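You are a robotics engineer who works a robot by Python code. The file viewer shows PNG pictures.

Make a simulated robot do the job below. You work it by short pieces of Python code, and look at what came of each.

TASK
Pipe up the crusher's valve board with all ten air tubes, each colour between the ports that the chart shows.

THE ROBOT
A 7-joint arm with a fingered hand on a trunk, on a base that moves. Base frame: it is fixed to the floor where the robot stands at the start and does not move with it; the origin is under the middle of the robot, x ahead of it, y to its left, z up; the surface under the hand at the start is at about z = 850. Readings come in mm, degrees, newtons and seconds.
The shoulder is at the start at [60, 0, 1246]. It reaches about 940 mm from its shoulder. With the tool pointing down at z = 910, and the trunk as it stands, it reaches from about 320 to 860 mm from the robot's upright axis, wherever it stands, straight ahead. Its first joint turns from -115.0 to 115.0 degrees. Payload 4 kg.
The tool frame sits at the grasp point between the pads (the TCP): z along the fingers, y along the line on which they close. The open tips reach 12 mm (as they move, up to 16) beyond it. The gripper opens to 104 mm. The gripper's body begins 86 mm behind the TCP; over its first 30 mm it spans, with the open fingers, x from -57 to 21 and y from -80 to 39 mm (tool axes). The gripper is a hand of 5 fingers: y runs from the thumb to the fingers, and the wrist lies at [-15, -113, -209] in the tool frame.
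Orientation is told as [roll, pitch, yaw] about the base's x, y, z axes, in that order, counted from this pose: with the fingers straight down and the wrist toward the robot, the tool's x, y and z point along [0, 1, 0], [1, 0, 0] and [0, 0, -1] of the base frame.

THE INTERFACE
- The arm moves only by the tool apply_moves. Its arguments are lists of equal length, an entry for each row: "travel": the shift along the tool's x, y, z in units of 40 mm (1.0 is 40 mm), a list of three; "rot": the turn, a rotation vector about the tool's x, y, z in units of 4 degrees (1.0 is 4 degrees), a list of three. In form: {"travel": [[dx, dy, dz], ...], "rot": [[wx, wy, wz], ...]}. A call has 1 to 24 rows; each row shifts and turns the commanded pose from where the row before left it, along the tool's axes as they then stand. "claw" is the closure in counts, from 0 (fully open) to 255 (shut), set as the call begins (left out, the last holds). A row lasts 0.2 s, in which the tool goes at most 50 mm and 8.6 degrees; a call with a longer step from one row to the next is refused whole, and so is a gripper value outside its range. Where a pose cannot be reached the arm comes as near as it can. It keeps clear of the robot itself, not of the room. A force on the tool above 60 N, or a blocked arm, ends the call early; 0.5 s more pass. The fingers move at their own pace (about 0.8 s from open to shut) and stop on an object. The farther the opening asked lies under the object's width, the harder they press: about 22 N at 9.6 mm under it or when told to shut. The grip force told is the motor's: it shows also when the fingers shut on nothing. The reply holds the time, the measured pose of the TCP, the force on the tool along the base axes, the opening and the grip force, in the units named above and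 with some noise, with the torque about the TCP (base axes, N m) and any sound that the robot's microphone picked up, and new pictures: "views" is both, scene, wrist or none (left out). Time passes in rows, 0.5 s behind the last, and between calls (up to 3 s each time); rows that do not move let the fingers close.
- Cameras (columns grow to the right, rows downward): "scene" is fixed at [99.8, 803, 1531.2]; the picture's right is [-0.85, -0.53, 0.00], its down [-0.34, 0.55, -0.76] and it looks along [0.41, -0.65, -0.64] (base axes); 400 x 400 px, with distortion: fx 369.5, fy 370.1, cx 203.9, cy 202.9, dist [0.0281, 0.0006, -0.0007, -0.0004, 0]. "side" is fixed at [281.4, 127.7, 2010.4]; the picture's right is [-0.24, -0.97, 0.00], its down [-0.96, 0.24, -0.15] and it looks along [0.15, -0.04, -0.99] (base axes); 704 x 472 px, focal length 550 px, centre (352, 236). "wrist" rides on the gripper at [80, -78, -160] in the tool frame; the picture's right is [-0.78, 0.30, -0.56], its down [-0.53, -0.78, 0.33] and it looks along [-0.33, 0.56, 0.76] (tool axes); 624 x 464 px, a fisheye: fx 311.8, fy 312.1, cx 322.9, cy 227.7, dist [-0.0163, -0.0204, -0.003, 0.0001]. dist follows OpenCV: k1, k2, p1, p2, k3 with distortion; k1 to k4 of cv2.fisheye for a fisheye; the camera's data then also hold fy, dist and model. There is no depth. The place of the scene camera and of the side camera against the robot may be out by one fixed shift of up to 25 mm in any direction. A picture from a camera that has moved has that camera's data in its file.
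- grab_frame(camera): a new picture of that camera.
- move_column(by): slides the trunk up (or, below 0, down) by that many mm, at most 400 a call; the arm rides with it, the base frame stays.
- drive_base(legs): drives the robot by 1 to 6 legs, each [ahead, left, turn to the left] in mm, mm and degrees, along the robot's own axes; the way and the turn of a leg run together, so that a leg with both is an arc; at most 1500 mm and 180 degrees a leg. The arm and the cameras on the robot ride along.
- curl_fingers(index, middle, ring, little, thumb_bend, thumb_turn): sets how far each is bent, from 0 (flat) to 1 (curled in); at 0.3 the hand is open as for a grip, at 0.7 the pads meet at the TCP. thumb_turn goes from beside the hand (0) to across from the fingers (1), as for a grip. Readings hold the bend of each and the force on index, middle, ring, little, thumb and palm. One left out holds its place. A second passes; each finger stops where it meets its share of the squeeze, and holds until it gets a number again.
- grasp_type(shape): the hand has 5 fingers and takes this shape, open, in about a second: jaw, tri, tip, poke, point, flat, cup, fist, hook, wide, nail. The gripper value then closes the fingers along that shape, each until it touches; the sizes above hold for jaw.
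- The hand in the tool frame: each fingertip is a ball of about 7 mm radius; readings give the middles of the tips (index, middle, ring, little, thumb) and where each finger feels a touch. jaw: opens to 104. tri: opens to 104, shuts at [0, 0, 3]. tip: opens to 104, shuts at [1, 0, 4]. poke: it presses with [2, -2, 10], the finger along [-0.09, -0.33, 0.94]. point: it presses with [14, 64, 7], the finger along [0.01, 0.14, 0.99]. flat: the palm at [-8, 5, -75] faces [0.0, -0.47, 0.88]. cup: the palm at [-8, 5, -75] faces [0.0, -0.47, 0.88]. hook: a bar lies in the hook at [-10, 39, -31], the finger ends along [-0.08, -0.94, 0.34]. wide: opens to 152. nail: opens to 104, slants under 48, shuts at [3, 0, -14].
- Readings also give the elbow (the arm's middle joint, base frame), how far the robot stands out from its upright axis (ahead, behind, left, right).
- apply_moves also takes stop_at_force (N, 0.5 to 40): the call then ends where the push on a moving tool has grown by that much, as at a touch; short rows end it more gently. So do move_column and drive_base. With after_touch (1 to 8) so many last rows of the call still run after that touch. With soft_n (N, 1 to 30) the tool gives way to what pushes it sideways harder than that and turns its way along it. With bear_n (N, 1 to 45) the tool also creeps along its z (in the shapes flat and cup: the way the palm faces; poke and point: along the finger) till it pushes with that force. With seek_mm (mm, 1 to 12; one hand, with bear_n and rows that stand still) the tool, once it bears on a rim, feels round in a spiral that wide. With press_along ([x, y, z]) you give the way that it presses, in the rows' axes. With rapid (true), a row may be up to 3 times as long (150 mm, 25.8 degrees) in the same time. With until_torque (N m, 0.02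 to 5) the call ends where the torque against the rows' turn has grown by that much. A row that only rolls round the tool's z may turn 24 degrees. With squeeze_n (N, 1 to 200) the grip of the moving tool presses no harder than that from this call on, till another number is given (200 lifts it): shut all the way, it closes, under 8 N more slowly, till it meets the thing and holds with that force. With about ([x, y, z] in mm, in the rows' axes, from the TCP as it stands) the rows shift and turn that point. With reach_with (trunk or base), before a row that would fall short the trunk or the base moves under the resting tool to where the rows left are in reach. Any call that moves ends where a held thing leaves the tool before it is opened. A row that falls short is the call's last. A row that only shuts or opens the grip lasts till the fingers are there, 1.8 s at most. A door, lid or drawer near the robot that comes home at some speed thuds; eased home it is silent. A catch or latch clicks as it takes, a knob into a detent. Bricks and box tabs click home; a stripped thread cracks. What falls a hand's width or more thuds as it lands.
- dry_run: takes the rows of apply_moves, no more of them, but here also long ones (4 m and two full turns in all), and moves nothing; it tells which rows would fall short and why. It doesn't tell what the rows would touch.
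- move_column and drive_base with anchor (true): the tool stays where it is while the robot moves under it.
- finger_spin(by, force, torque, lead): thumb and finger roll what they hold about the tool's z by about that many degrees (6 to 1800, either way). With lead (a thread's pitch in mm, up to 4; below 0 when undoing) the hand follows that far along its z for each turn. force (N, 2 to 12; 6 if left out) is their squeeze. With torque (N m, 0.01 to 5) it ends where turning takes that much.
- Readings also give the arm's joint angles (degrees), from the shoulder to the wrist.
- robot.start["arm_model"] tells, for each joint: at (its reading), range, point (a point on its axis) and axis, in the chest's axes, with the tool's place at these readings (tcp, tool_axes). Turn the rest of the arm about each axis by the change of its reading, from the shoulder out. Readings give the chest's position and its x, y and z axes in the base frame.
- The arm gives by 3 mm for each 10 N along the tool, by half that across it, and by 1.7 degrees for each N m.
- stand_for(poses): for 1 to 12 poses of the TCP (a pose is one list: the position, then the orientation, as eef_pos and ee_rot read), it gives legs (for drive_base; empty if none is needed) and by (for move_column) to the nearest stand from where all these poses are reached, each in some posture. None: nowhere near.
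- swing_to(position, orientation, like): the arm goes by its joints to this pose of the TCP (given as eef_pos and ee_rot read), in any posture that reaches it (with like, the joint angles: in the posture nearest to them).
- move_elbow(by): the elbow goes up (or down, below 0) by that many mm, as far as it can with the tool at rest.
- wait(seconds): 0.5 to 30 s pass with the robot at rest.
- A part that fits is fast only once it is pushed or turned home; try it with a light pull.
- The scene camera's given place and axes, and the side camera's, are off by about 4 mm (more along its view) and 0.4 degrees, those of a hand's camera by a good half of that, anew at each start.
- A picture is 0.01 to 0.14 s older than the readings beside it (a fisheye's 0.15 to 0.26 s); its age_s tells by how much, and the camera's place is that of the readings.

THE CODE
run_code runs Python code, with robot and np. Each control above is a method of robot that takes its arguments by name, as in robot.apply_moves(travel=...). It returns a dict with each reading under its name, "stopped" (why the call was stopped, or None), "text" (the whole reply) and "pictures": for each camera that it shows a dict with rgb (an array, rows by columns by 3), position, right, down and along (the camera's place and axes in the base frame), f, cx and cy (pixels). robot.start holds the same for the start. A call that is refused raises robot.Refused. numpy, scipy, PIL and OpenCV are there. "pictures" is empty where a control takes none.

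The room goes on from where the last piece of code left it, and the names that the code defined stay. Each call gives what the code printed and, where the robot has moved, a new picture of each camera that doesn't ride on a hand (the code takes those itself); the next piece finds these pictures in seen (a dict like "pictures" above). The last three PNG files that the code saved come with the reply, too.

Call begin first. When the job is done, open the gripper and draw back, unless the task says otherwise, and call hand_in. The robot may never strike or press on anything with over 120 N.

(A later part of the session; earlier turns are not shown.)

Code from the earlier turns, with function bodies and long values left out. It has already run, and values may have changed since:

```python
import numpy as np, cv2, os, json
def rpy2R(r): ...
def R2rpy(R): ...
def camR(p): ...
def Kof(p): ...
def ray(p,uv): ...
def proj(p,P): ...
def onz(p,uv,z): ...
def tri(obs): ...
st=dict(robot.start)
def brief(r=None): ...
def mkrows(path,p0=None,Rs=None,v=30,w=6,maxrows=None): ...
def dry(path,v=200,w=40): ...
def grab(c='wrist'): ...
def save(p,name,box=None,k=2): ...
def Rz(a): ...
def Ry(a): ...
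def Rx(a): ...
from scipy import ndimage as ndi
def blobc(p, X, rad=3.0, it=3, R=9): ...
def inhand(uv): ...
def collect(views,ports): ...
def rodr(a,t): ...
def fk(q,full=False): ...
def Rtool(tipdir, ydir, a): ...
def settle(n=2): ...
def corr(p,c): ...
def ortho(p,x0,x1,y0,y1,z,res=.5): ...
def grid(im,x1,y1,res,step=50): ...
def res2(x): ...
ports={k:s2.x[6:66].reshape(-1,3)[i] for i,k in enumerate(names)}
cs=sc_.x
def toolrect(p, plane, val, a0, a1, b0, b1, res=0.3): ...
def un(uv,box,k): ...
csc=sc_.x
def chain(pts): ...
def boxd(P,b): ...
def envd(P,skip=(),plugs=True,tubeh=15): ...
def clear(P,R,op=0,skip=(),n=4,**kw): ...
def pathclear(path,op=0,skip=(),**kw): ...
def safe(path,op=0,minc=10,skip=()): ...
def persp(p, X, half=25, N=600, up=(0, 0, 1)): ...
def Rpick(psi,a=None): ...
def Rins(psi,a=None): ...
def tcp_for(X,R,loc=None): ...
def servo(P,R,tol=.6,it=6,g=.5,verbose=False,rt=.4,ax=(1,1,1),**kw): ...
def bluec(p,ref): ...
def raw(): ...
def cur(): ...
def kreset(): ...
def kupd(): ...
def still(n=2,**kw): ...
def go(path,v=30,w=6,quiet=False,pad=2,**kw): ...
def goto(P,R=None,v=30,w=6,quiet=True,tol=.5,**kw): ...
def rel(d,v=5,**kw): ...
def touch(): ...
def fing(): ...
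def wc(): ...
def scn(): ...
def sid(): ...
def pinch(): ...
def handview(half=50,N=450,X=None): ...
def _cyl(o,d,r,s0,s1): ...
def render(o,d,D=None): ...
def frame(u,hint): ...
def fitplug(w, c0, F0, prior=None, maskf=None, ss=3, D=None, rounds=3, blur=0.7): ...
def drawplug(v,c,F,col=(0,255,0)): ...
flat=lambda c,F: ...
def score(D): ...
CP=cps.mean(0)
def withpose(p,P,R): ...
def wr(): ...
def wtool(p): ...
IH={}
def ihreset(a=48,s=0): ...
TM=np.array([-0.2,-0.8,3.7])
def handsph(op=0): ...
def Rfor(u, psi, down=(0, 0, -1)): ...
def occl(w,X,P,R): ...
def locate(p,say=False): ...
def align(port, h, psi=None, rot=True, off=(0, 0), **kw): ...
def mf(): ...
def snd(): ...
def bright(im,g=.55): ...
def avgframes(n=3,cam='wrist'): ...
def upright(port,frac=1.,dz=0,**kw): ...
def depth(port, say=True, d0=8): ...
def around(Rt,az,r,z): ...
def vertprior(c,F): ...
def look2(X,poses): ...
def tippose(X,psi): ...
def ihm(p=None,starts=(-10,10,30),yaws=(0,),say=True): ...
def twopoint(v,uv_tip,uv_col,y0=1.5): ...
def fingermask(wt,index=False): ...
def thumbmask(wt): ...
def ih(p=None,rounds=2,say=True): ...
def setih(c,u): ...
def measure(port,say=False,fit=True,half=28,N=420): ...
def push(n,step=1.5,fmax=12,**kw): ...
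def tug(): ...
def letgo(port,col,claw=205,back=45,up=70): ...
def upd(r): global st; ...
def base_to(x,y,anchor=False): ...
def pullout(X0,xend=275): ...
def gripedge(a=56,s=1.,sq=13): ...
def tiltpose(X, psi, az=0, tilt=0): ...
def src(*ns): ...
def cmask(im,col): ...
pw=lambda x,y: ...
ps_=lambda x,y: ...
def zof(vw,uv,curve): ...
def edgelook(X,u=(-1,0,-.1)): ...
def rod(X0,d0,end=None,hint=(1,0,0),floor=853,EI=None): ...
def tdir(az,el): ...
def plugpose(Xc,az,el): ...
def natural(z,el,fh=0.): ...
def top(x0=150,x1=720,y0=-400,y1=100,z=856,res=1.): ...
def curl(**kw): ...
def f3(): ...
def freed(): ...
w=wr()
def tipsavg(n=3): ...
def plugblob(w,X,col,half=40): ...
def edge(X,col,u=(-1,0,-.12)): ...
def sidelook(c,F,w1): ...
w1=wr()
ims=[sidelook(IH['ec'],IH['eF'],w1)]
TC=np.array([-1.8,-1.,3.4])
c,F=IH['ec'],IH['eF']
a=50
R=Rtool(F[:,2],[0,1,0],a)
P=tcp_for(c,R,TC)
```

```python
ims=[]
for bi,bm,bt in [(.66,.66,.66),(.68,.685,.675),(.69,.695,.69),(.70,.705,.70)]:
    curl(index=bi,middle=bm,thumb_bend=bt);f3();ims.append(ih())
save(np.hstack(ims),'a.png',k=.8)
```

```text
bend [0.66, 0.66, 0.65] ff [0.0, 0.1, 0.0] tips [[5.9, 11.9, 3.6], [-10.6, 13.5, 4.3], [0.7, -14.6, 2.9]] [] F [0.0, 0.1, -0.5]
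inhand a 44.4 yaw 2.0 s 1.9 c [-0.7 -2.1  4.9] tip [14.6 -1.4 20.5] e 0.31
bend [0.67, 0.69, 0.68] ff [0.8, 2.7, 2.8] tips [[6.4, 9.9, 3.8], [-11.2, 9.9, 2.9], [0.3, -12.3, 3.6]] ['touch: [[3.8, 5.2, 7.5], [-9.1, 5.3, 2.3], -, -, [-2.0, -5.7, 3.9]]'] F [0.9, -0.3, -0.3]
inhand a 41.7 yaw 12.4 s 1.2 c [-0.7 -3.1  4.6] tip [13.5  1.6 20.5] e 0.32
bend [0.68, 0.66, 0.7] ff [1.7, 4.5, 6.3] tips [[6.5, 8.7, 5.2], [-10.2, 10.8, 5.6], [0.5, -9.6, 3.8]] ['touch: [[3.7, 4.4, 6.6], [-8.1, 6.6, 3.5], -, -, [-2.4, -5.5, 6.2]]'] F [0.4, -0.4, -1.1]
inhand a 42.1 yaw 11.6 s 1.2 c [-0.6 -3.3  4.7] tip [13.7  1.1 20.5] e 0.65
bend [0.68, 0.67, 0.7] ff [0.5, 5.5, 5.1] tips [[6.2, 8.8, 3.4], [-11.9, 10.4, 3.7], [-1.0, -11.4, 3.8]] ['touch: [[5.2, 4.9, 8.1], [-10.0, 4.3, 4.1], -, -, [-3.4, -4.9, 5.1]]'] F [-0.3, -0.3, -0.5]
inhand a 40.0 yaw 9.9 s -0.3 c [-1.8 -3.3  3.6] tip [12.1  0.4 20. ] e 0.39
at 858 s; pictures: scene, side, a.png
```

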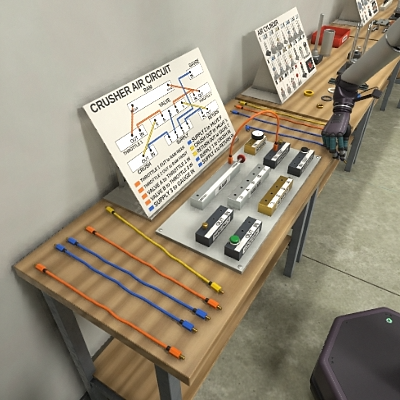

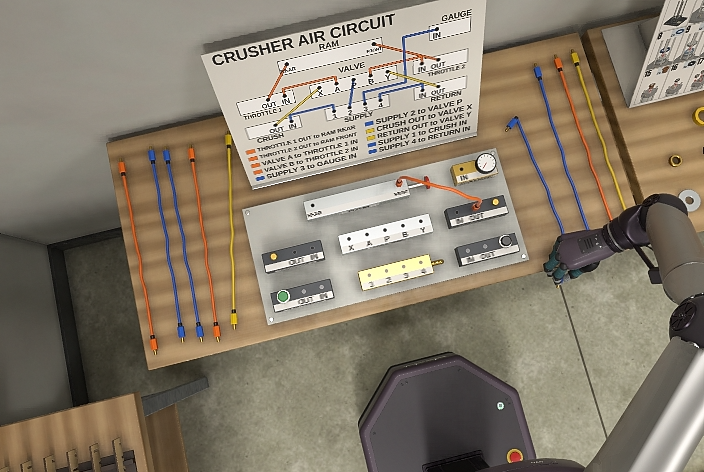

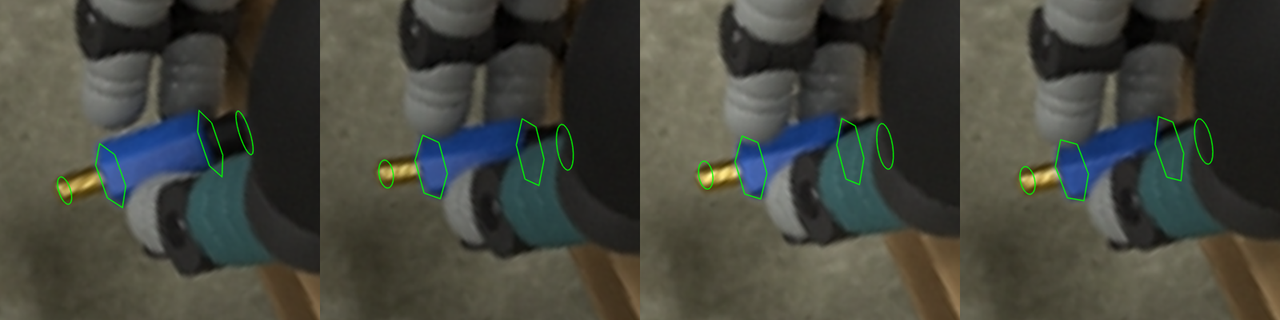

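```python
PM=TM.copy()
still(4,claw=205,squeeze_n=12);rel([0,0,35],v=10,quiet=True)
def rollof(F,u):
    # angle of a flat's normal about the axis, from the horizontal, in -30..30
    h=np.cross([0,0,1],u) if abs(u[2])<.9 else np.cross(u,[1,0,0]);h/=np.linalg.norm(h);v=np.cross(u,h);return (np.degrees(np.arctan2(F[:,0]@v,F[:,0]@h))+30)%60-30,h,v
def multi(ws,X,u,col,half=40):
    ds=[plugblob(w,X,col,half) for w in ws];ok=[i for i,d in enumerate(ds) if d is not None];ws=[ws[i] for i in ok]
    X,er=tri([(w,proj(w,w['position']+ds[i]*200)[0]) for w,i in zip(ws,ok)]);u=np.array(u,float);u/=np.linalg.norm(u)
    Fs=[frame(u,[0,1,0])]*len(ws)
    for it in range(2):
        fs=[]
        for w,F0 in zip(ws,Fs):
            d=X-w['position'];d/=np.linalg.norm(d);pr=lambda c,F:np.array([(c-X)@d/.5,(F[:,2]-u)@d/(.03 if it else .2)])
            fs.append(fitplug(w,X,F0,prior=pr,rounds=2))
        X,er=tri([(w,proj(w,f[0])[0]) for w,f in zip(ws,fs)]);A_=np.zeros((3,3))
        for w,f in zip(ws,fs): n=np.cross(f[0]-w['position'],f[1][:,2]);n/=np.linalg.norm(n);A_+=np.outer(n,n)
        um=np.mean([f[1][:,2] for f in fs],0);A_+=.01*(np.eye(3)-np.outer(um,um));u=np.linalg.eigh(A_)[1][:,0];u*=np.sign(u@um)
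        Fs=[frame(u,f[1][:,0]) for f in fs]
    ro=np.array([rollof(F,u)[0] for F in Fs]);r=np.degrees(np.angle(np.exp(6j*np.radians(ro)).sum()))/6;_,h,v=rollof(Fs[0],u)
    F=frame(u,h*np.cos(np.radians(r))+v*np.sin(np.radians(r)))
    print('multi',X,'u',u*100,'px',np.round(er,1),'rolls',ro.round(),'e',[round(f[2],2) for f in fs])
    return X,F,[bright(drawplug(persp(w,X,28,300),X,F),.7) for w in ws]
def edge3(X,col,u=(-1,0,-.2)):
    R=Rpick(90,65);ws=[]
    for dy,dz in ((-85,895),(-8,895),(95,915)):
        P=np.array([X[0]+22,X[1]+dy,dz]);cl=clear(P,R,op=8,n=1)[0]
        if cl[0]<8: P[2]+=8-cl[0]
        goto(P,R,v=25);ws.append(wr())
    c,F,ims=multi(ws,[X[0],X[1],850],u,col);IH.update(ec=c,eF=F,ws=ws);return ims
save(np.hstack(edge3([275,-316],'b')),'a.png',k=1.3)
```

```text
multi [ 272.5 -320.9  846.5] u [-93.   15.8 -33.3] px [0.6 0.8 0.1] rolls [ -7.  -4. -11.] e [0.47, 0.35, 0.21]
at 867 s; pictures: scene, side, a.png
```

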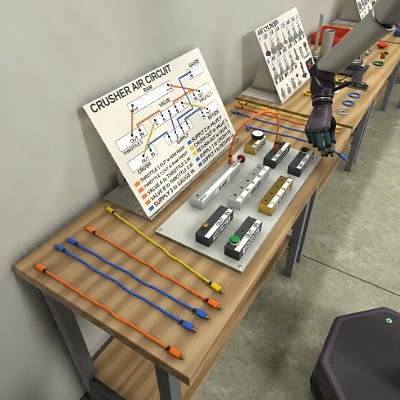

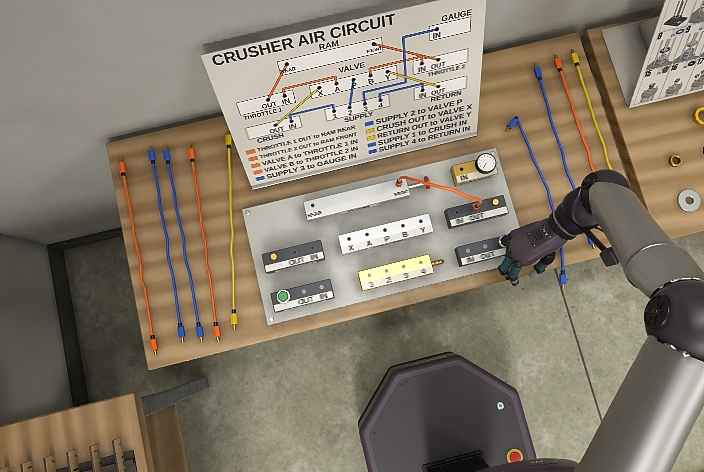

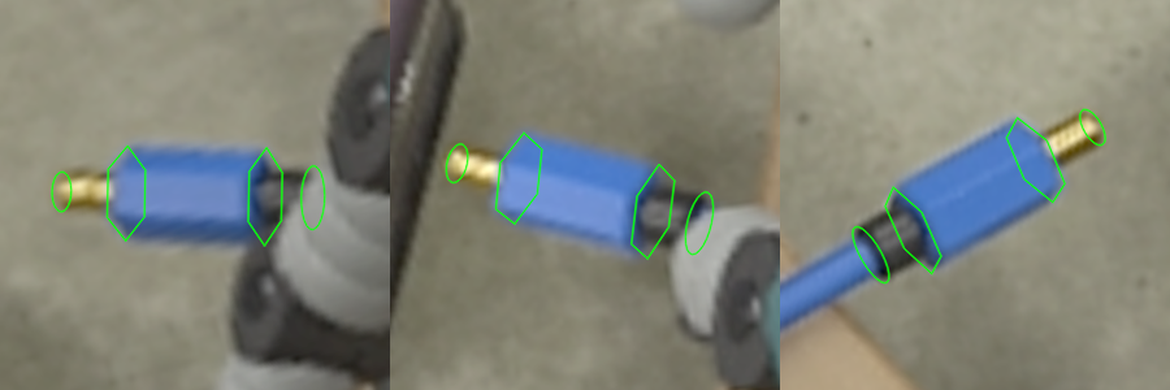

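```python
def gripflat(a=74,s=1.,sqs=(8,14)):
    c,F=IH['ec'],IH['eF'];u=F[:,2];y=F[:,0]*np.sign(F[1,0]);R=Rtool(u,y,a);P=tcp_for(c-u*s,R,TM);print(clear(P,R,op=8,n=2),R2rpy(R))
    path=[(P+[-3,0,60],R),(P+[-3,0,25],R)]
    if not safe(path,op=8,minc=3): return None
    go(path,quiet=True);goto(P+[-1,0,8],R,v=5);goto(P,R,v=2,tol=.4)
    ihreset(a,s);ims=[ih()];IH['held']=True
    still(8,claw=255,squeeze_n=3);f3();ih()
    rel([0,0,8],v=4,quiet=True)
    for q in sqs: still(4,claw=255,squeeze_n=q);f3();im=ih()
    return [cv2.resize(i,(330,330)) for i in ims+[im]]
ims=gripflat();save(np.hstack(ims),'a.png',k=1.2)
```

```text
[(8.6, 'mid', 'table'), (21.8, 'thumb', 'table')] [-3.6 -7.3 83. ]
inhand a 60.8 yaw 7.3 s 2.8 c [ 2.1 -0.4  5.3] tip [21.   2.4 15.8] e 0.14
bend [0.71, 0.68, 0.68] ff [0.0, 1.0, 1.0] tips [[8.9, 5.8, 2.4], [-7.4, 10.6, 3.1], [0.2, -8.1, 1.4]] ['touch: [-, [-6.9, 4.7, 5.1], -, -, [-1.9, -2.6, 5.3]]'] F [0.2, 0.6, 0.4]
inhand a 23.1 yaw 11.6 s 5.0 c [ 2.1 -2.9  8.7] tip [10.5  1.5 28.3] e 0.49
bend [0.7, 0.71, 0.7] ff [0.1, 0.1, 0.1] tips [[9.6, 3.0, 3.8], [-9.3, 4.9, 2.9], [0.2, -5.6, 2.4]] [] F [0.1, -0.2, 0.2]
inhand a 15.1 yaw 12.8 s 6.0 c [ 1.7 -3.5 10.2] tip [ 7.3  1.4 30.7] e 0.50
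bend [0.7, 0.71, 0.7] ff [0.1, 0.0, 0.0] tips [[9.6, 3.0, 3.8], [-9.3, 4.9, 2.9], [0.0, -3.5, 2.5]] [] F [-0.5, 0.1, 1.0]
inhand a 15.9 yaw 8.5 s 7.0 c [ 1.2 -1.8 10.8] tip [ 7.1  1.5 31.5] e 0.63
at 878 s; pictures: scene, side, a.png
```

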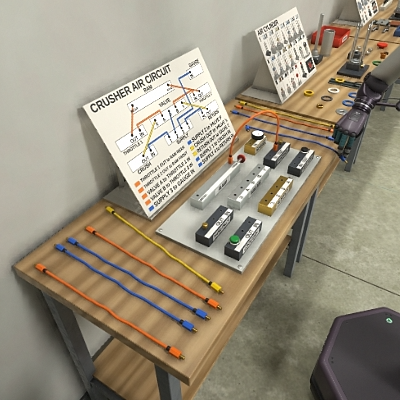

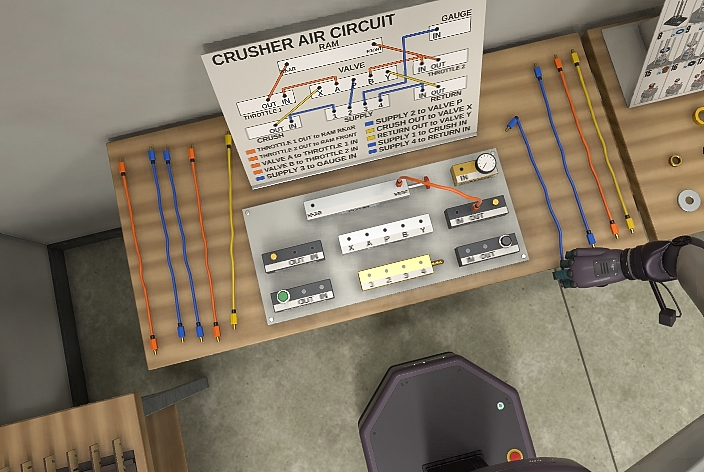

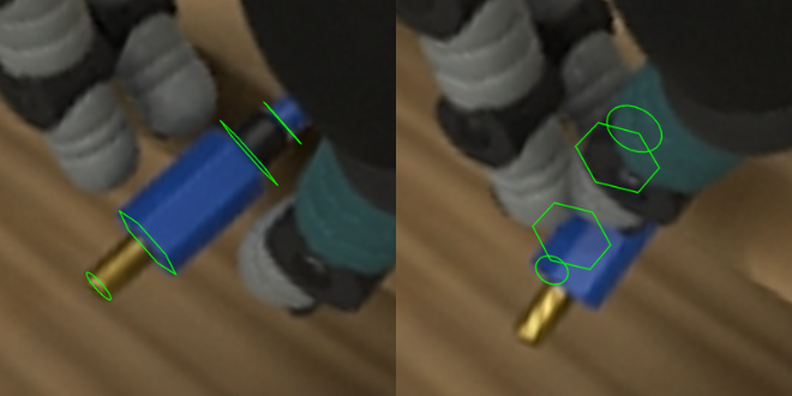

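```python
IH['held']=False
still(5,claw=205,squeeze_n=12);f3()
ws=IH['ws'];X,F,ims=multi(ws[:3],[338,-398,856],[-1,0,0],'b',half=25)
print(CP,TM)
# translation-only views in the grip orientation
p_,R_=cur();wz=[]
for d in ([0,0,25],[-15,-70,40],[10,80,45]):
    goto(p_+d,R_,v=15);wz.append(wr())
X2,F2,ims2=multi(wz,[272,-321,846],[-1,0,-.3],'b')
save(np.vstack([np.hstack(ims+[np.zeros_like(ims[0])]*(3-len(ims))),np.hstack(ims2+[np.zeros_like(ims[0])]*(3-len(ims2)))]),'a.png',k=1)
```

```text
bend [0.62, 0.62, 0.62] ff [0.0, 0.0, 0.0] tips [[7.9, 17.4, 4.4], [-9.6, 17.4, 4.0], [-0.7, -18.7, 3.1]] [] F [-0.4, 0.0, -1.0]
multi [ 304.4 -405.3 1031.6] u [-97.8  18.3  -9.6] px [0.] rolls [-2.] e [1.19]
[  82.7  -79.4 -162.2] [-0.2 -0.8  3.7]
multi [ 272.5 -318.8  840.2] u [-92.6  10.5 -36.2] px [1.8 1.5 1.1] rolls [ -3. -11.   3.] e [0.11, 0.19, 0.11]
at 886 s; pictures: scene, side, a.png
```

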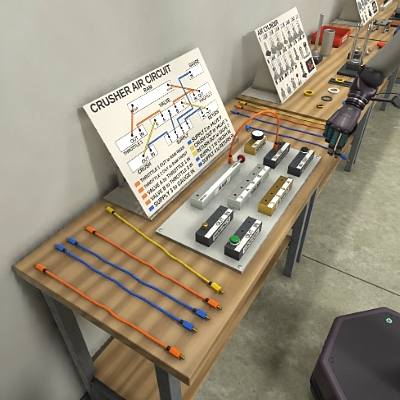

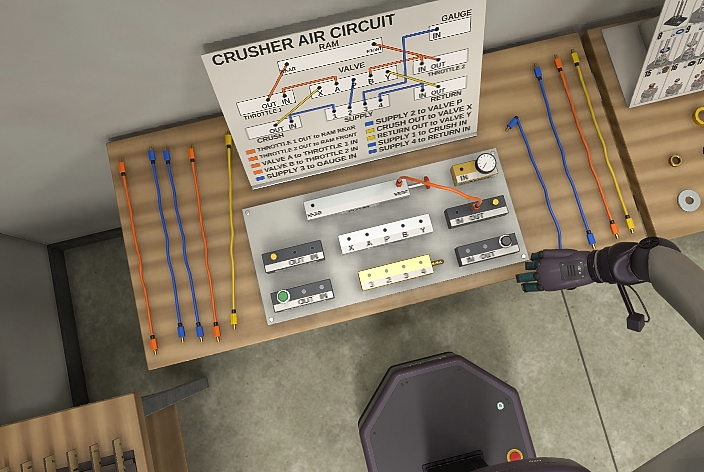

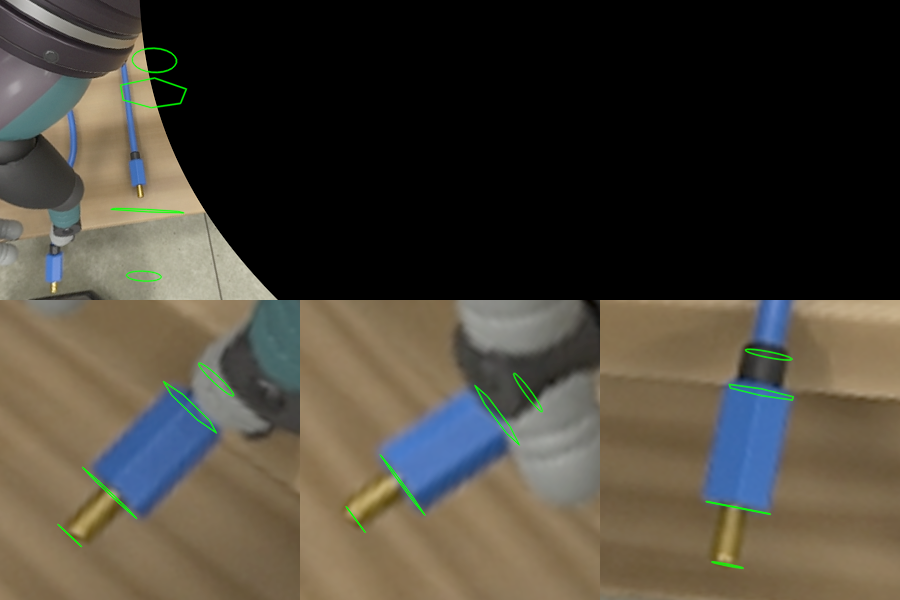

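```python
def zedge(c,u):
    t=-u[2]/np.hypot(u[0],u[1]);col=c-u*18;d=max(300-col[0],0)/max(-u[0]/np.hypot(u[0],u[1]),.5)
    return 853.2-d*t*.75+18*u[2]
u=np.array([-.928,.13,-.348]);z=zedge(X2,u);print(z)
w=wz[2];d=X2-w['position'];c=w['position']+d*(z-w['position'][2])/d[2];print(c)
w=wz[0];d=ray(w,proj(w,fitplug(w,X2,F2,rounds=2,prior=lambda c,F:np.array([(c[2]-z)/.3]))[0])[0])[0];c0=w['position']+d*(z-w['position'][2])/d[2];print(c0)
IH.update(ec=(c+c0)/2,eF=frame(u,F2[:,0]))
def gripflat(a=74,s=1.,sqs=(8,14)):
    c,F=IH['ec'],IH['eF'];u=F[:,2];y=F[:,0]*np.sign(F[1,0]);R=Rtool(u,y,a);P=tcp_for(c-u*s,R,TM);print(clear(P,R,op=8,n=2),R2rpy(R))
    path=[(P+[-3,0,50],R),(P+[-3,0,25],R)]
    if not safe(path,op=8,minc=3): return None
    go(path,quiet=True);goto(P+[-1,0,8],R,v=5);goto(P,R,v=2,tol=.4)
    ihreset(a,s);ims=[ih()];IH['held']=True
    still(8,claw=255,squeeze_n=3);f3();im=ih()
    if min(st['finger forces'][0],st['finger forces'][1])>.5:
        rel([0,0,8],v=4,quiet=True)
        for q in sqs:
            if st['finger forces'][4]<2: break
            still(4,claw=255,squeeze_n=q);f3();im=ih()
    return [cv2.resize(i,(330,330)) for i in ims+[im]]
ims=gripflat();save(np.hstack(ims),'a.png',k=1.2)
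```

```text
843.908050621347
[ 270.9 -319.   843.9]
[ 270.4 -322.   843.9]
[(10.2, 'mid', 'table'), (23.5, 'thumb', 'table')] [-4.4 -3.9 83.5]
inhand a 75.4 yaw -1.6 s 1.0 c [ 0.7 -2.3  4.1] tip [21.8 -2.9  9.6] e 0.10
bend [0.66, 0.67, 0.68] ff [1.7, 2.0, 3.6] tips [[8.2, 12.2, 4.2], [-8.3, 11.0, 4.4], [0.4, -11.8, 2.5]] ['touch: [[9.6, 6.9, 4.4], [-8.3, 6.6, 3.0], -, -, [-0.9, -6.5, 3.4]]'] F [0.2, 0.1, 0.1]
inhand a 73.1 yaw 2.1 s 1.2 c [ 0.8 -0.2  4.6] tip [21.6  0.6 10.9] e 0.18
bend [0.66, 0.67, 0.67] ff [3.5, 3.8, 7.3] tips [[8.2, 12.3, 3.7], [-8.3, 11.0, 4.4], [0.3, -11.1, 3.2]] ['touch: [[8.3, 7.4, 4.7], [-8.7, 6.2, 2.8], -, -, [-1.3, -5.1, 3.8]]'] F [-0.9, -0.2, -0.2]
inhand a 73.8 yaw 0.4 s 1.3 c [1.  0.1 4.5] tip [21.9  0.3 10.5] e 0.21
bend [0.66, 0.67, 0.67] ff [6.4, 7.3, 13.5] tips [[9.0, 10.6, 3.8], [-8.1, 11.6, 3.6], [0.3, -11.1, 3.2]] ['touch: [[9.2, 6.6, 4.1], [-8.2, 6.2, 2.8], -, -, [-0.2, -5.8, 3.7]]'] F [-0.1, 0.4, -0.3]
inhand a 73.2 yaw -0.8 s 1.2 c [0.9 0.4 4.4] tip [21.8  0.1 10.7] e 0.26
at 896 s; pictures: scene, side, a.png
```

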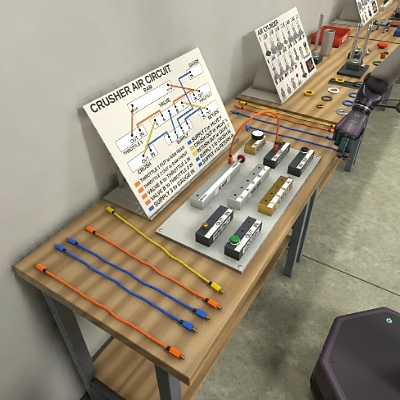

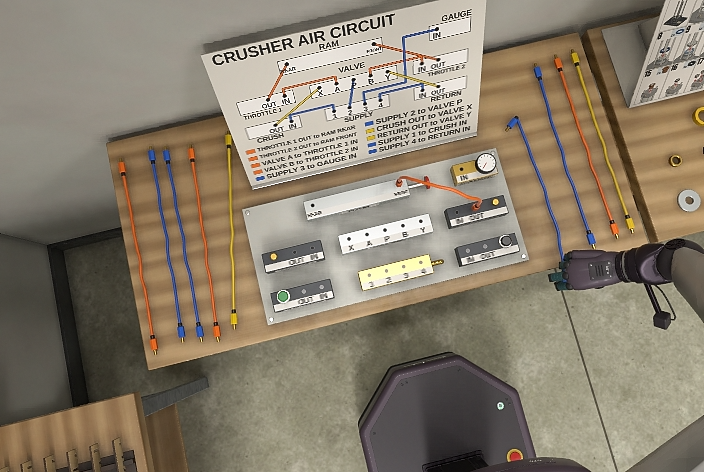

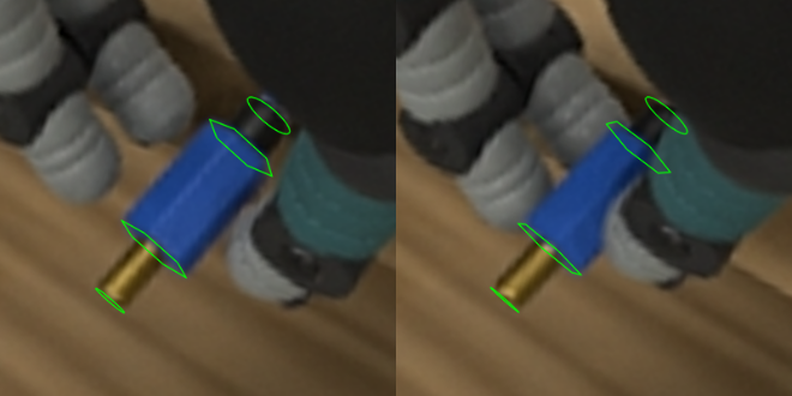

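```python
for psi in (20,35,50,65,80,90):
    P,R=tippose(ports['S3']+[0,0,-3],psi);print(psi,clear(P,R,op=0,n=3))
Sw=np.array([425,-285,856])
def viasw(az,r,z,el,daz=0): return plugpose(np.r_[Sw[:2]-r*tdir(az,0)[:2],z],az+daz,el)
path1=[plugpose([245,-318,900],0,10),plugpose([170,-310,980],2,5),plugpose([135,-300,1040],3,5)]
path2=[viasw(-5,262,1050,25),viasw(-30,250,1050,35),viasw(-55,250,1045,45,10),viasw(-72,265,1000,65,25),tippose(ports['S3']+[0,0,25],55)]
print(safe(path1+path2,minc=3))
```

```text
20 [(4.8, 'index', 'supply'), (12.7, 'thumb', 'supply'), (21.3, 'mid', 'supply')]
35 [(4.8, 'index', 'supply'), (12.7, 'thumb', 'supply'), (21.3, 'mid', 'supply')]
50 [(4.8, 'index', 'supply'), (12.7, 'thumb', 'supply'), (21.3, 'mid', 'supply')]
65 [(4.8, 'index', 'supply'), (12.7, 'thumb', 'supply'), (21.3, 'mid', 'supply')]
80 [(4.8, 'index', 'supply'), (12.7, 'thumb', 'supply'), (21.3, 'mid', 'supply')]
90 [(4.8, 'index', 'supply'), (12.7, 'thumb', 'supply'), (21.3, 'mid', 'supply')]
True
at 896 s; pictures: scene, side
```

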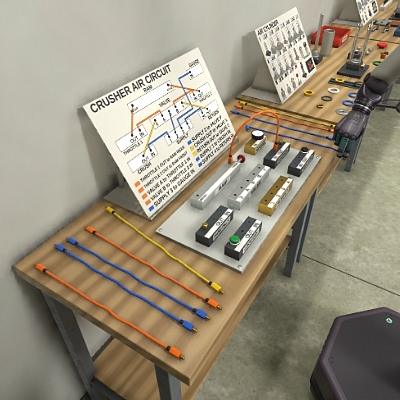

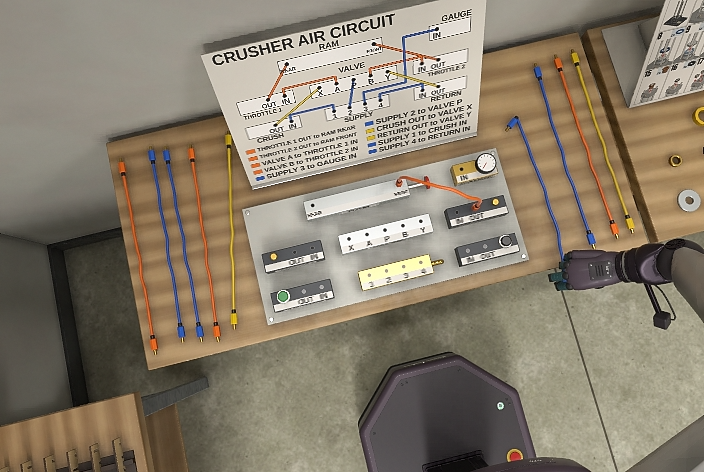

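```python
go(path1,v=12,w=3,quiet=True);f3();ih()
go(path2[:2],v=12,w=3,quiet=True);f3();im=ih()
t_=top();save(np.hstack([t_,cv2.resize(im,(t_.shape[0],)*2)]),'a.png',k=.8);print(st['joint angles'],st['elbow'])
```

```text
bend [0.66, 0.67, 0.68] ff [6.3, 6.9, 13.2] tips [[9.0, 10.6, 3.8], [-7.8, 9.9, 3.1], [0.3, -11.1, 3.2]] ['touch: [[9.1, 7.6, 4.8], [-8.6, 6.1, 2.6], -, -, [0.0, -6.0, 4.0]]'] F [-0.8, 1.3, -0.7]
inhand a 70.0 yaw 1.9 s 1.6 c [ 1.2 -0.2  4.6] tip [21.6  0.5 12.1] e 0.37
bend [0.66, 0.67, 0.68] ff [6.2, 6.8, 13.1] tips [[9.3, 12.1, 4.6], [-7.8, 9.9, 3.1], [1.0, -11.5, 2.2]] ['touch: [[10.5, 7.2, 4.1], [-8.5, 6.1, 3.0], -, -, [-0.5, -6.1, 4.9]]'] F [-0.1, 0.2, -0.6]
inhand a 75.7 yaw 4.0 s 2.4 c [ 2.  -0.3  4.5] tip [23.1  1.3  9.9] e 0.57
[65.9, 20.7, 24.6, 137.5, 66.4, 35.3, -168.6] [-30.8, -172.5, 1573.8]
at 905 s; pictures: scene, side, a.png
```

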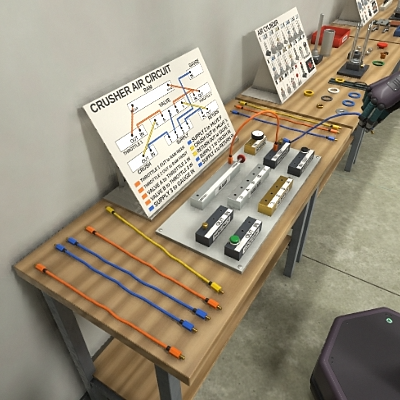

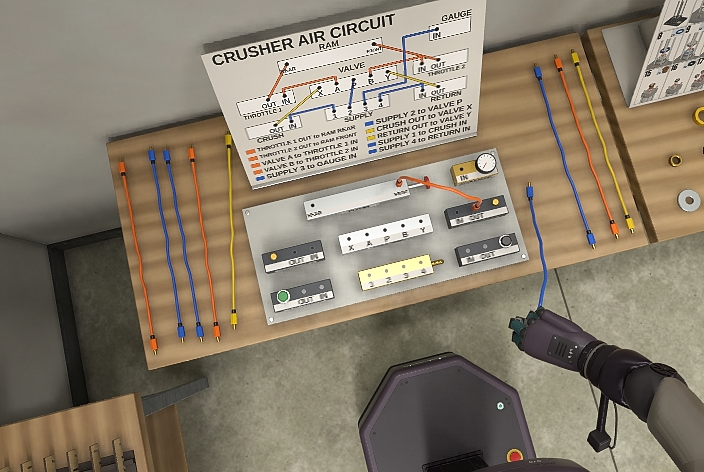

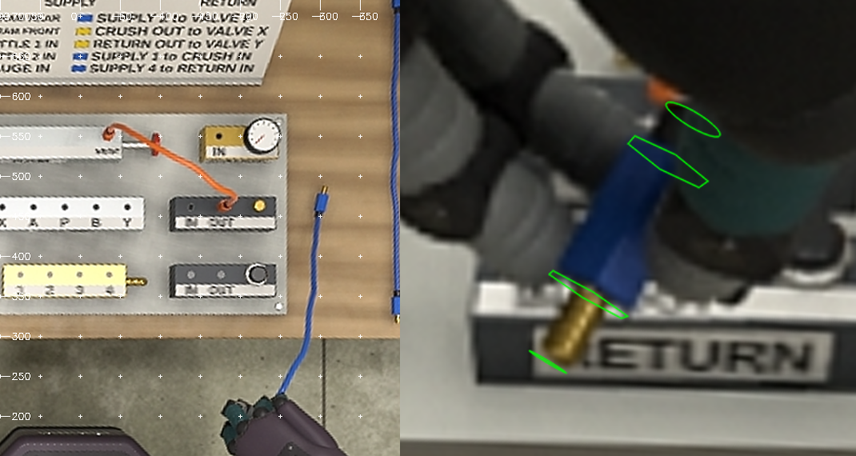

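```python
setih(np.array([1.,.1,4.5]),[np.sin(np.radians(73)),0,np.cos(np.radians(73))])
Sw=np.array([440,-290,856])
path=[viasw(-50,255,1045,45,10),viasw(-68,268,1000,65,25),tippose(ports['S3']+[0,0,22],55)]
print(safe(path,minc=3));go(path,v=12,w=3,quiet=True);f3();still(2);im=measure('S3',say=True)
t_=top();save(np.hstack([t_,cv2.resize(im,(t_.shape[0],)*2)]),'a.png',k=.9);print(st['joint angles'],st['elbow'])
```

```text
True
bend [0.66, 0.67, 0.68] ff [6.4, 6.7, 13.0] tips [[8.9, 11.2, 4.3], [-7.8, 9.9, 3.1], [-0.4, -11.3, 3.0]] ['touch: [[10.5, 6.8, 4.0], [-7.6, 5.6, 2.7], -, -, [0.4, -5.6, 4.1]]'] F [-0.7, 0.3, -0.3]
locate: few ports 0
a 74.0 yaw 3.6 s 1.7 e 0.27 | tip-port [-0.6  0.5 21.9] tilt [1.1 3.5]
[37.7, 99.6, 44.1, 122.4, -22.5, -88.0, -138.8] [192.9, -273.2, 1191.7]
at 912 s; pictures: scene, side, a.png
```

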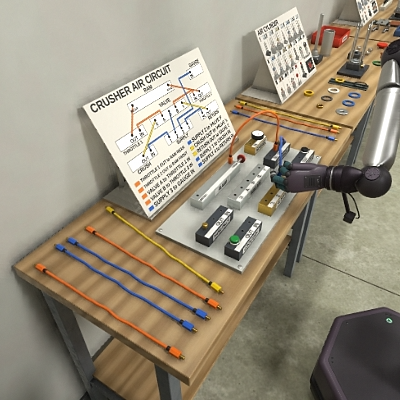

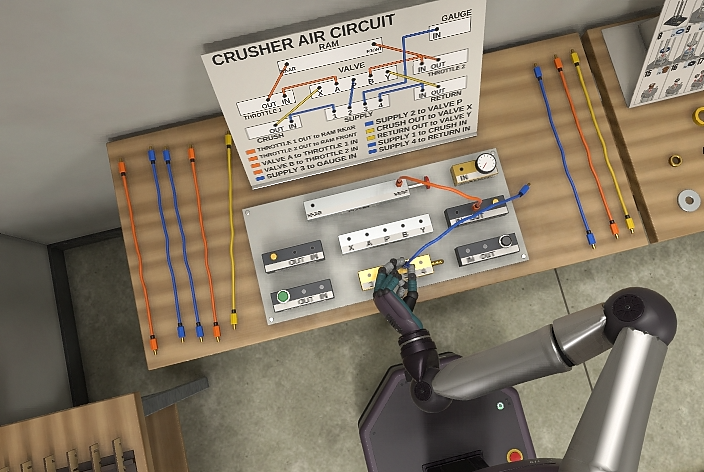

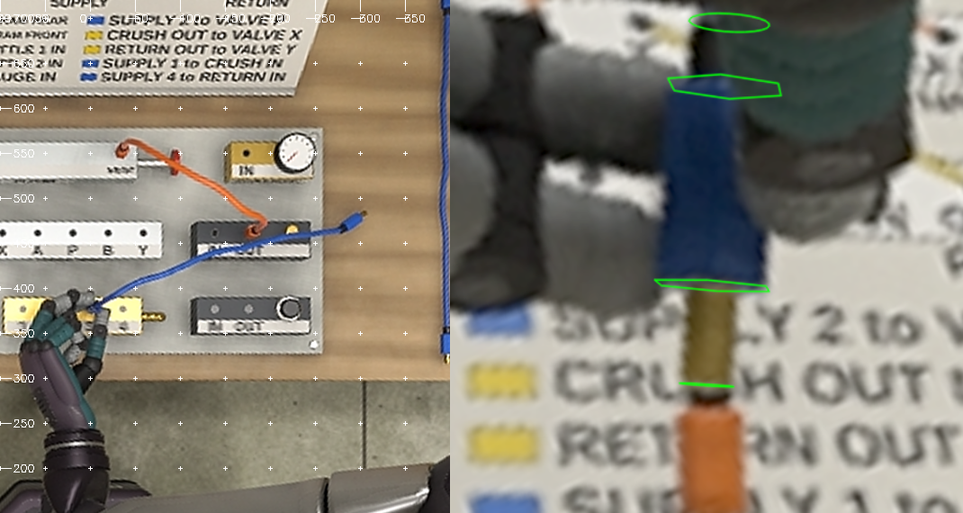

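```python
setih(IH['c']*[1,0,1]+[0,.1,0],IH['u']);print(IH['c'],IH['u'])
p_,R_=cur();goto(p_+[0,0,60],R_,v=15);still(2);im=measure('S3',say=True);w=withpose(IH['p'],IH['P'],IH['R'])
a_=w['rgb'].copy()
for k,X in ports.items():
    q=proj(w,X)[0];cv2.circle(a_,(int(round(q[0])),int(round(q[1]))),7,(0,255,0),1)
save(bright(a_,.8),'w.png',k=2);save(im,'a.png',k=1);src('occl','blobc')
```

```text
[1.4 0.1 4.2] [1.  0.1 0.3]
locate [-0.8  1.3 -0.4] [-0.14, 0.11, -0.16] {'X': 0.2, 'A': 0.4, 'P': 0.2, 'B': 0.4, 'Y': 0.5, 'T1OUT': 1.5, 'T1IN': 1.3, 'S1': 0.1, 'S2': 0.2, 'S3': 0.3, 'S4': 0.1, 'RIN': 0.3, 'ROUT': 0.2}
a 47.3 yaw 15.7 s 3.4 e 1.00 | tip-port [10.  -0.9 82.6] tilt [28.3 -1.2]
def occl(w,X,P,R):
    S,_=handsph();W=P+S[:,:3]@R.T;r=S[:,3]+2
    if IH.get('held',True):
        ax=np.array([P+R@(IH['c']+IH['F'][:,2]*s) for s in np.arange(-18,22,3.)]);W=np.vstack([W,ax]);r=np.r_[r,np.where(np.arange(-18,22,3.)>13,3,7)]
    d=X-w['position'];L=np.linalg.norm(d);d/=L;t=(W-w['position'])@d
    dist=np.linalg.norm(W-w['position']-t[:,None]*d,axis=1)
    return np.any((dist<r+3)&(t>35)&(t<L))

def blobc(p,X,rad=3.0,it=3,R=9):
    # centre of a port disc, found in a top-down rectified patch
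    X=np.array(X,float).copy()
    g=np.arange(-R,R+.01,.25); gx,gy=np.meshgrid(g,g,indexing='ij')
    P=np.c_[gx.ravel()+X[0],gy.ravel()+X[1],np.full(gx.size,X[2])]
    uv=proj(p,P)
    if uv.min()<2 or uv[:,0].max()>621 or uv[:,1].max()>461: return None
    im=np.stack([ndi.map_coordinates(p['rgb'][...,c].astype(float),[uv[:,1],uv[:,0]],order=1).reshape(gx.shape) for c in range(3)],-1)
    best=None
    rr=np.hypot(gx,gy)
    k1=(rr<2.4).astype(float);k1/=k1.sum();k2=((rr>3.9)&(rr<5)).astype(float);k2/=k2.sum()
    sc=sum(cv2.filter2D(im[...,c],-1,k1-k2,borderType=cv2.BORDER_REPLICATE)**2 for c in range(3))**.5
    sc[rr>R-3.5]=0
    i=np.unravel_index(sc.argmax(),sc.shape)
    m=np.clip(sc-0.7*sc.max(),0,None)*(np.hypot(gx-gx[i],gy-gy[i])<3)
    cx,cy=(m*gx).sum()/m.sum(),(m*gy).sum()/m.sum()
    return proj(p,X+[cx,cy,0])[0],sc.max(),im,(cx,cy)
at 915 s; pictures: scene, side, w.png, a.png
```

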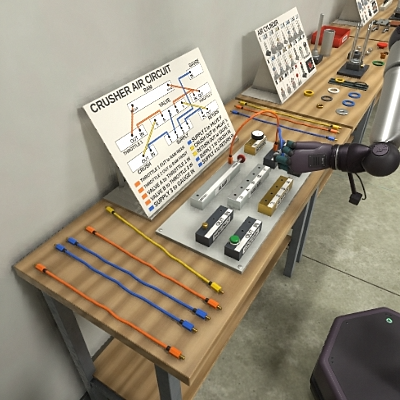

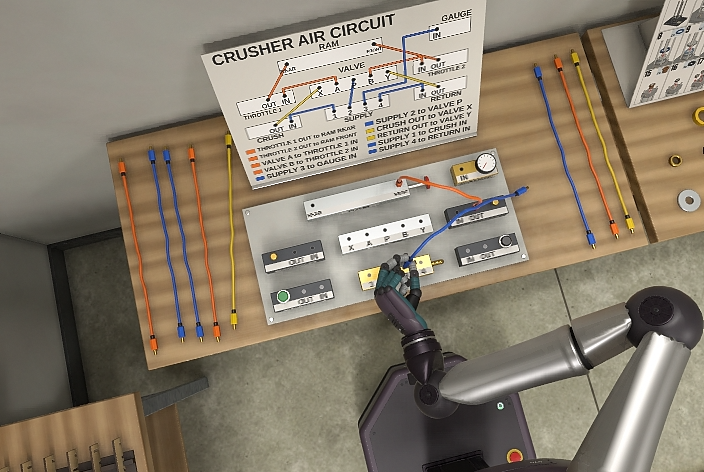

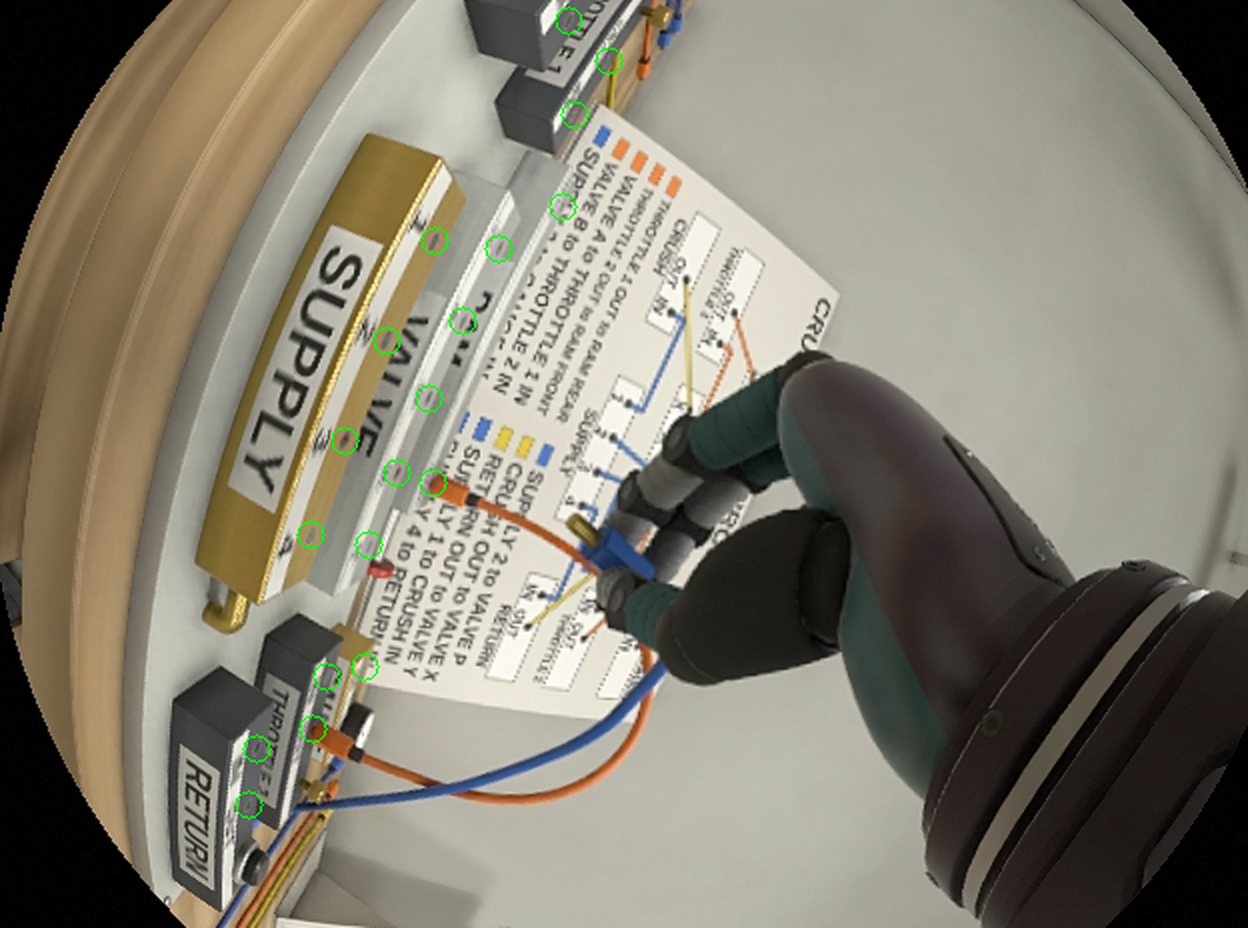

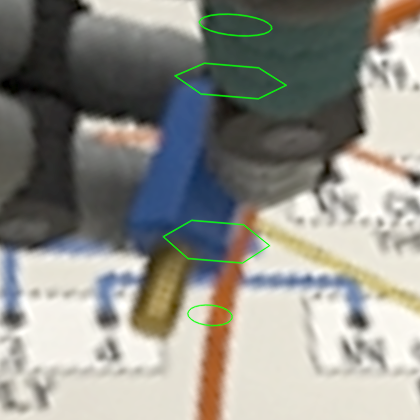

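```python
f3();LOC=(IH['P']-cur()[0],IH['R']@cur()[1].T)
wk=withpose(IH['p'],IH['P'],IH['R'])
rel([0,-8,-55],v=10,quiet=True);still(2);f3()
p=grab();best=None
for a in (75,90,105):
    u=np.array([np.sin(np.radians(a)),.1,np.cos(np.radians(a))]);setih(np.array([1.,.1,4.2]),u);im=ih(p,rounds=3)
    if best is None or IH['e']<best[0]['e']: best=(dict(IH),im)
IH.update(best[0]);save(np.hstack([bright(best[1],.7),cv2.resize(handview(50,400)[:,:800],(800,400))]),'a.png',k=1)
```

```text
bend [0.68, 0.69, 0.68] ff [3.8, 3.9, 7.6] tips [[8.1, 9.1, 3.7], [-9.1, 8.9, 4.7], [2.4, -7.0, 0.8]] ['touch: [[7.3, 7.6, 2.9], [-7.0, 4.8, 2.7], -, -, [1.8, -4.9, 2.1]]'] F [-0.1, 0.6, -0.6]
bend [0.68, 0.69, 0.68] ff [4.3, 4.9, 8.7] tips [[8.1, 9.1, 3.7], [-9.1, 8.9, 4.7], [2.5, -8.4, 1.7]] ['touch: [[7.2, 6.7, 3.2], [-7.1, 4.9, 2.7], -, -, [2.2, -4.5, 1.7]]'] F [0.4, 0.7, 0.1]
inhand a 63.6 yaw 23.4 s 6.1 c [4.6 2.1 6.2] tip [22.5 10.7 15.1] e 0.41
inhand a 121.4 yaw -7.4 s 5.0 c [ 4.8 -0.2  1.9] tip [23.2 -3.  -9.4] e 0.41
inhand a 112.5 yaw -1.4 s 7.8 c [ 7.1 -0.4  0.9] tip [27.2 -0.9 -7.4] e 0.44
at 921 s; pictures: scene, side, a.png
```

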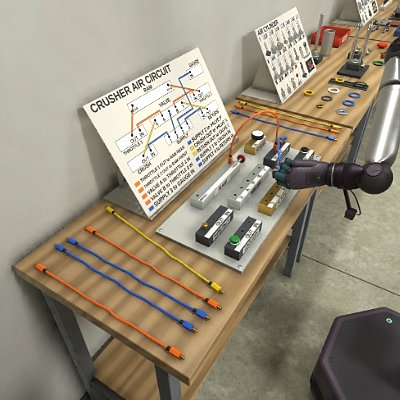

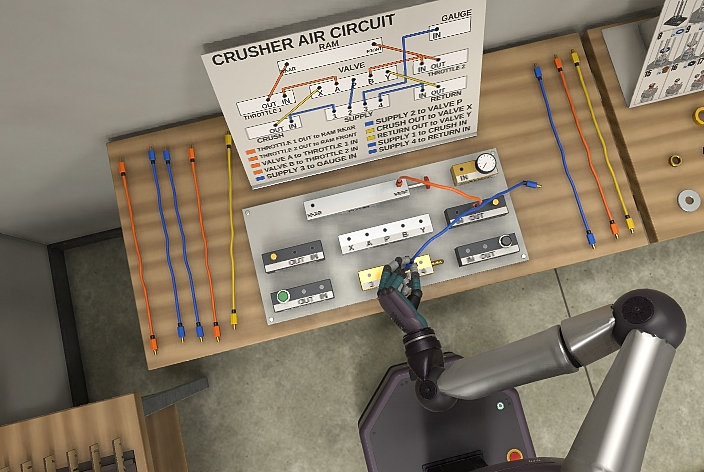

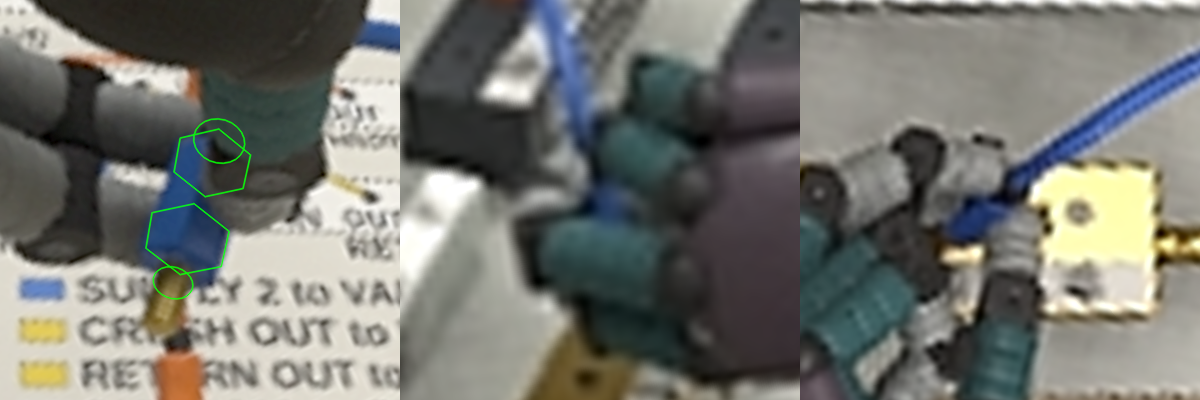

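```python
setih(np.array([2.,.1,3.5]),[np.sin(np.radians(110)),0.05,np.cos(np.radians(110))])
Sw=np.array([480,-290,856])
path=[viasw(-62,285,975,35,15),viasw(-40,275,1000,25,5),viasw(-15,265,990,20),plugpose([255,-292,930],0,12),plugpose([279,-295,875],0,10)]
print(safe(path,minc=3));go(path,v=10,w=3,quiet=True);f3()
t_=top();w=wr();save(np.hstack([t_,cv2.resize(w['rgb'][200:380,220:400],(570,570))]),'a.png',k=.9);print(st['joint angles'],st['elbow'])
```

```text
True
bend [0.65, 0.72, 0.72] ff [10.1, 0.1, 13.0] tips [[8.3, 11.0, 4.9], [-8.7, 1.6, 2.3], [-0.1, -3.6, 1.9]] ['touch: [[7.9, 9.7, 3.9], -, -, -, [-0.8, -0.3, 2.4]]'] F [-1.1, 0.0, 0.1]
[88.8, 81.8, 49.7, 93.9, -17.8, 43.3, -151.4] [-75.9, -405.0, 1296.0]
at 936 s; pictures: scene, side, a.png
```

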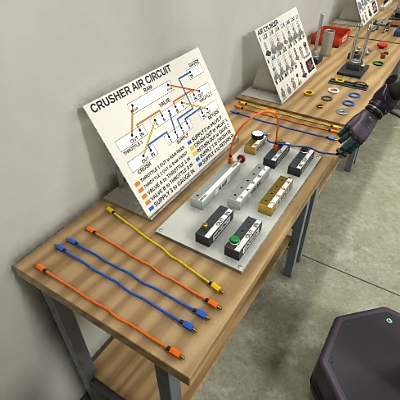

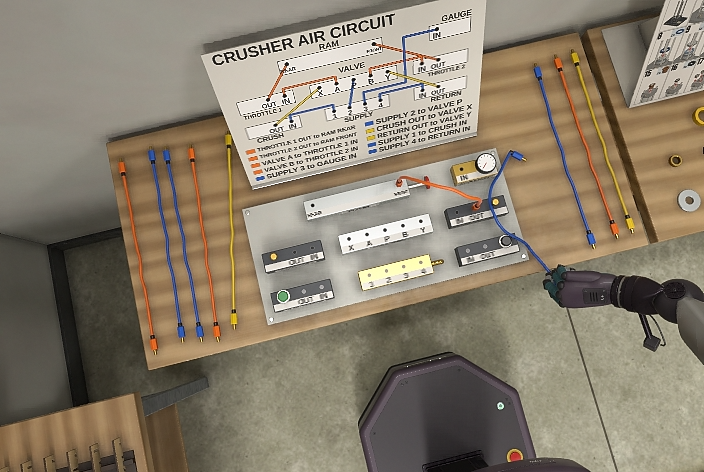

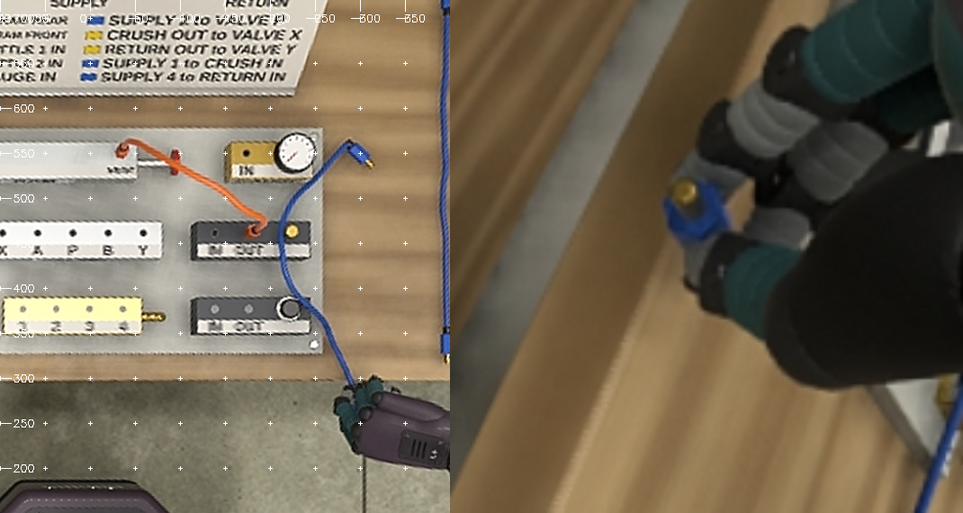

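```python
w=wr();save(w,'w.png',k=1.6);c_=corr(avgframes(4,'scene'),csc);s=corr(avgframes(4,'side'),cs)
save(np.hstack([persp(c_,[420,-240,890],160,600)['rgb'],persp(s,[420,-240,890],160,600,up=(1,0,0))['rgb']]),'a.png',k=1)
```

```text
at 936 s; pictures: w.png, a.png
```

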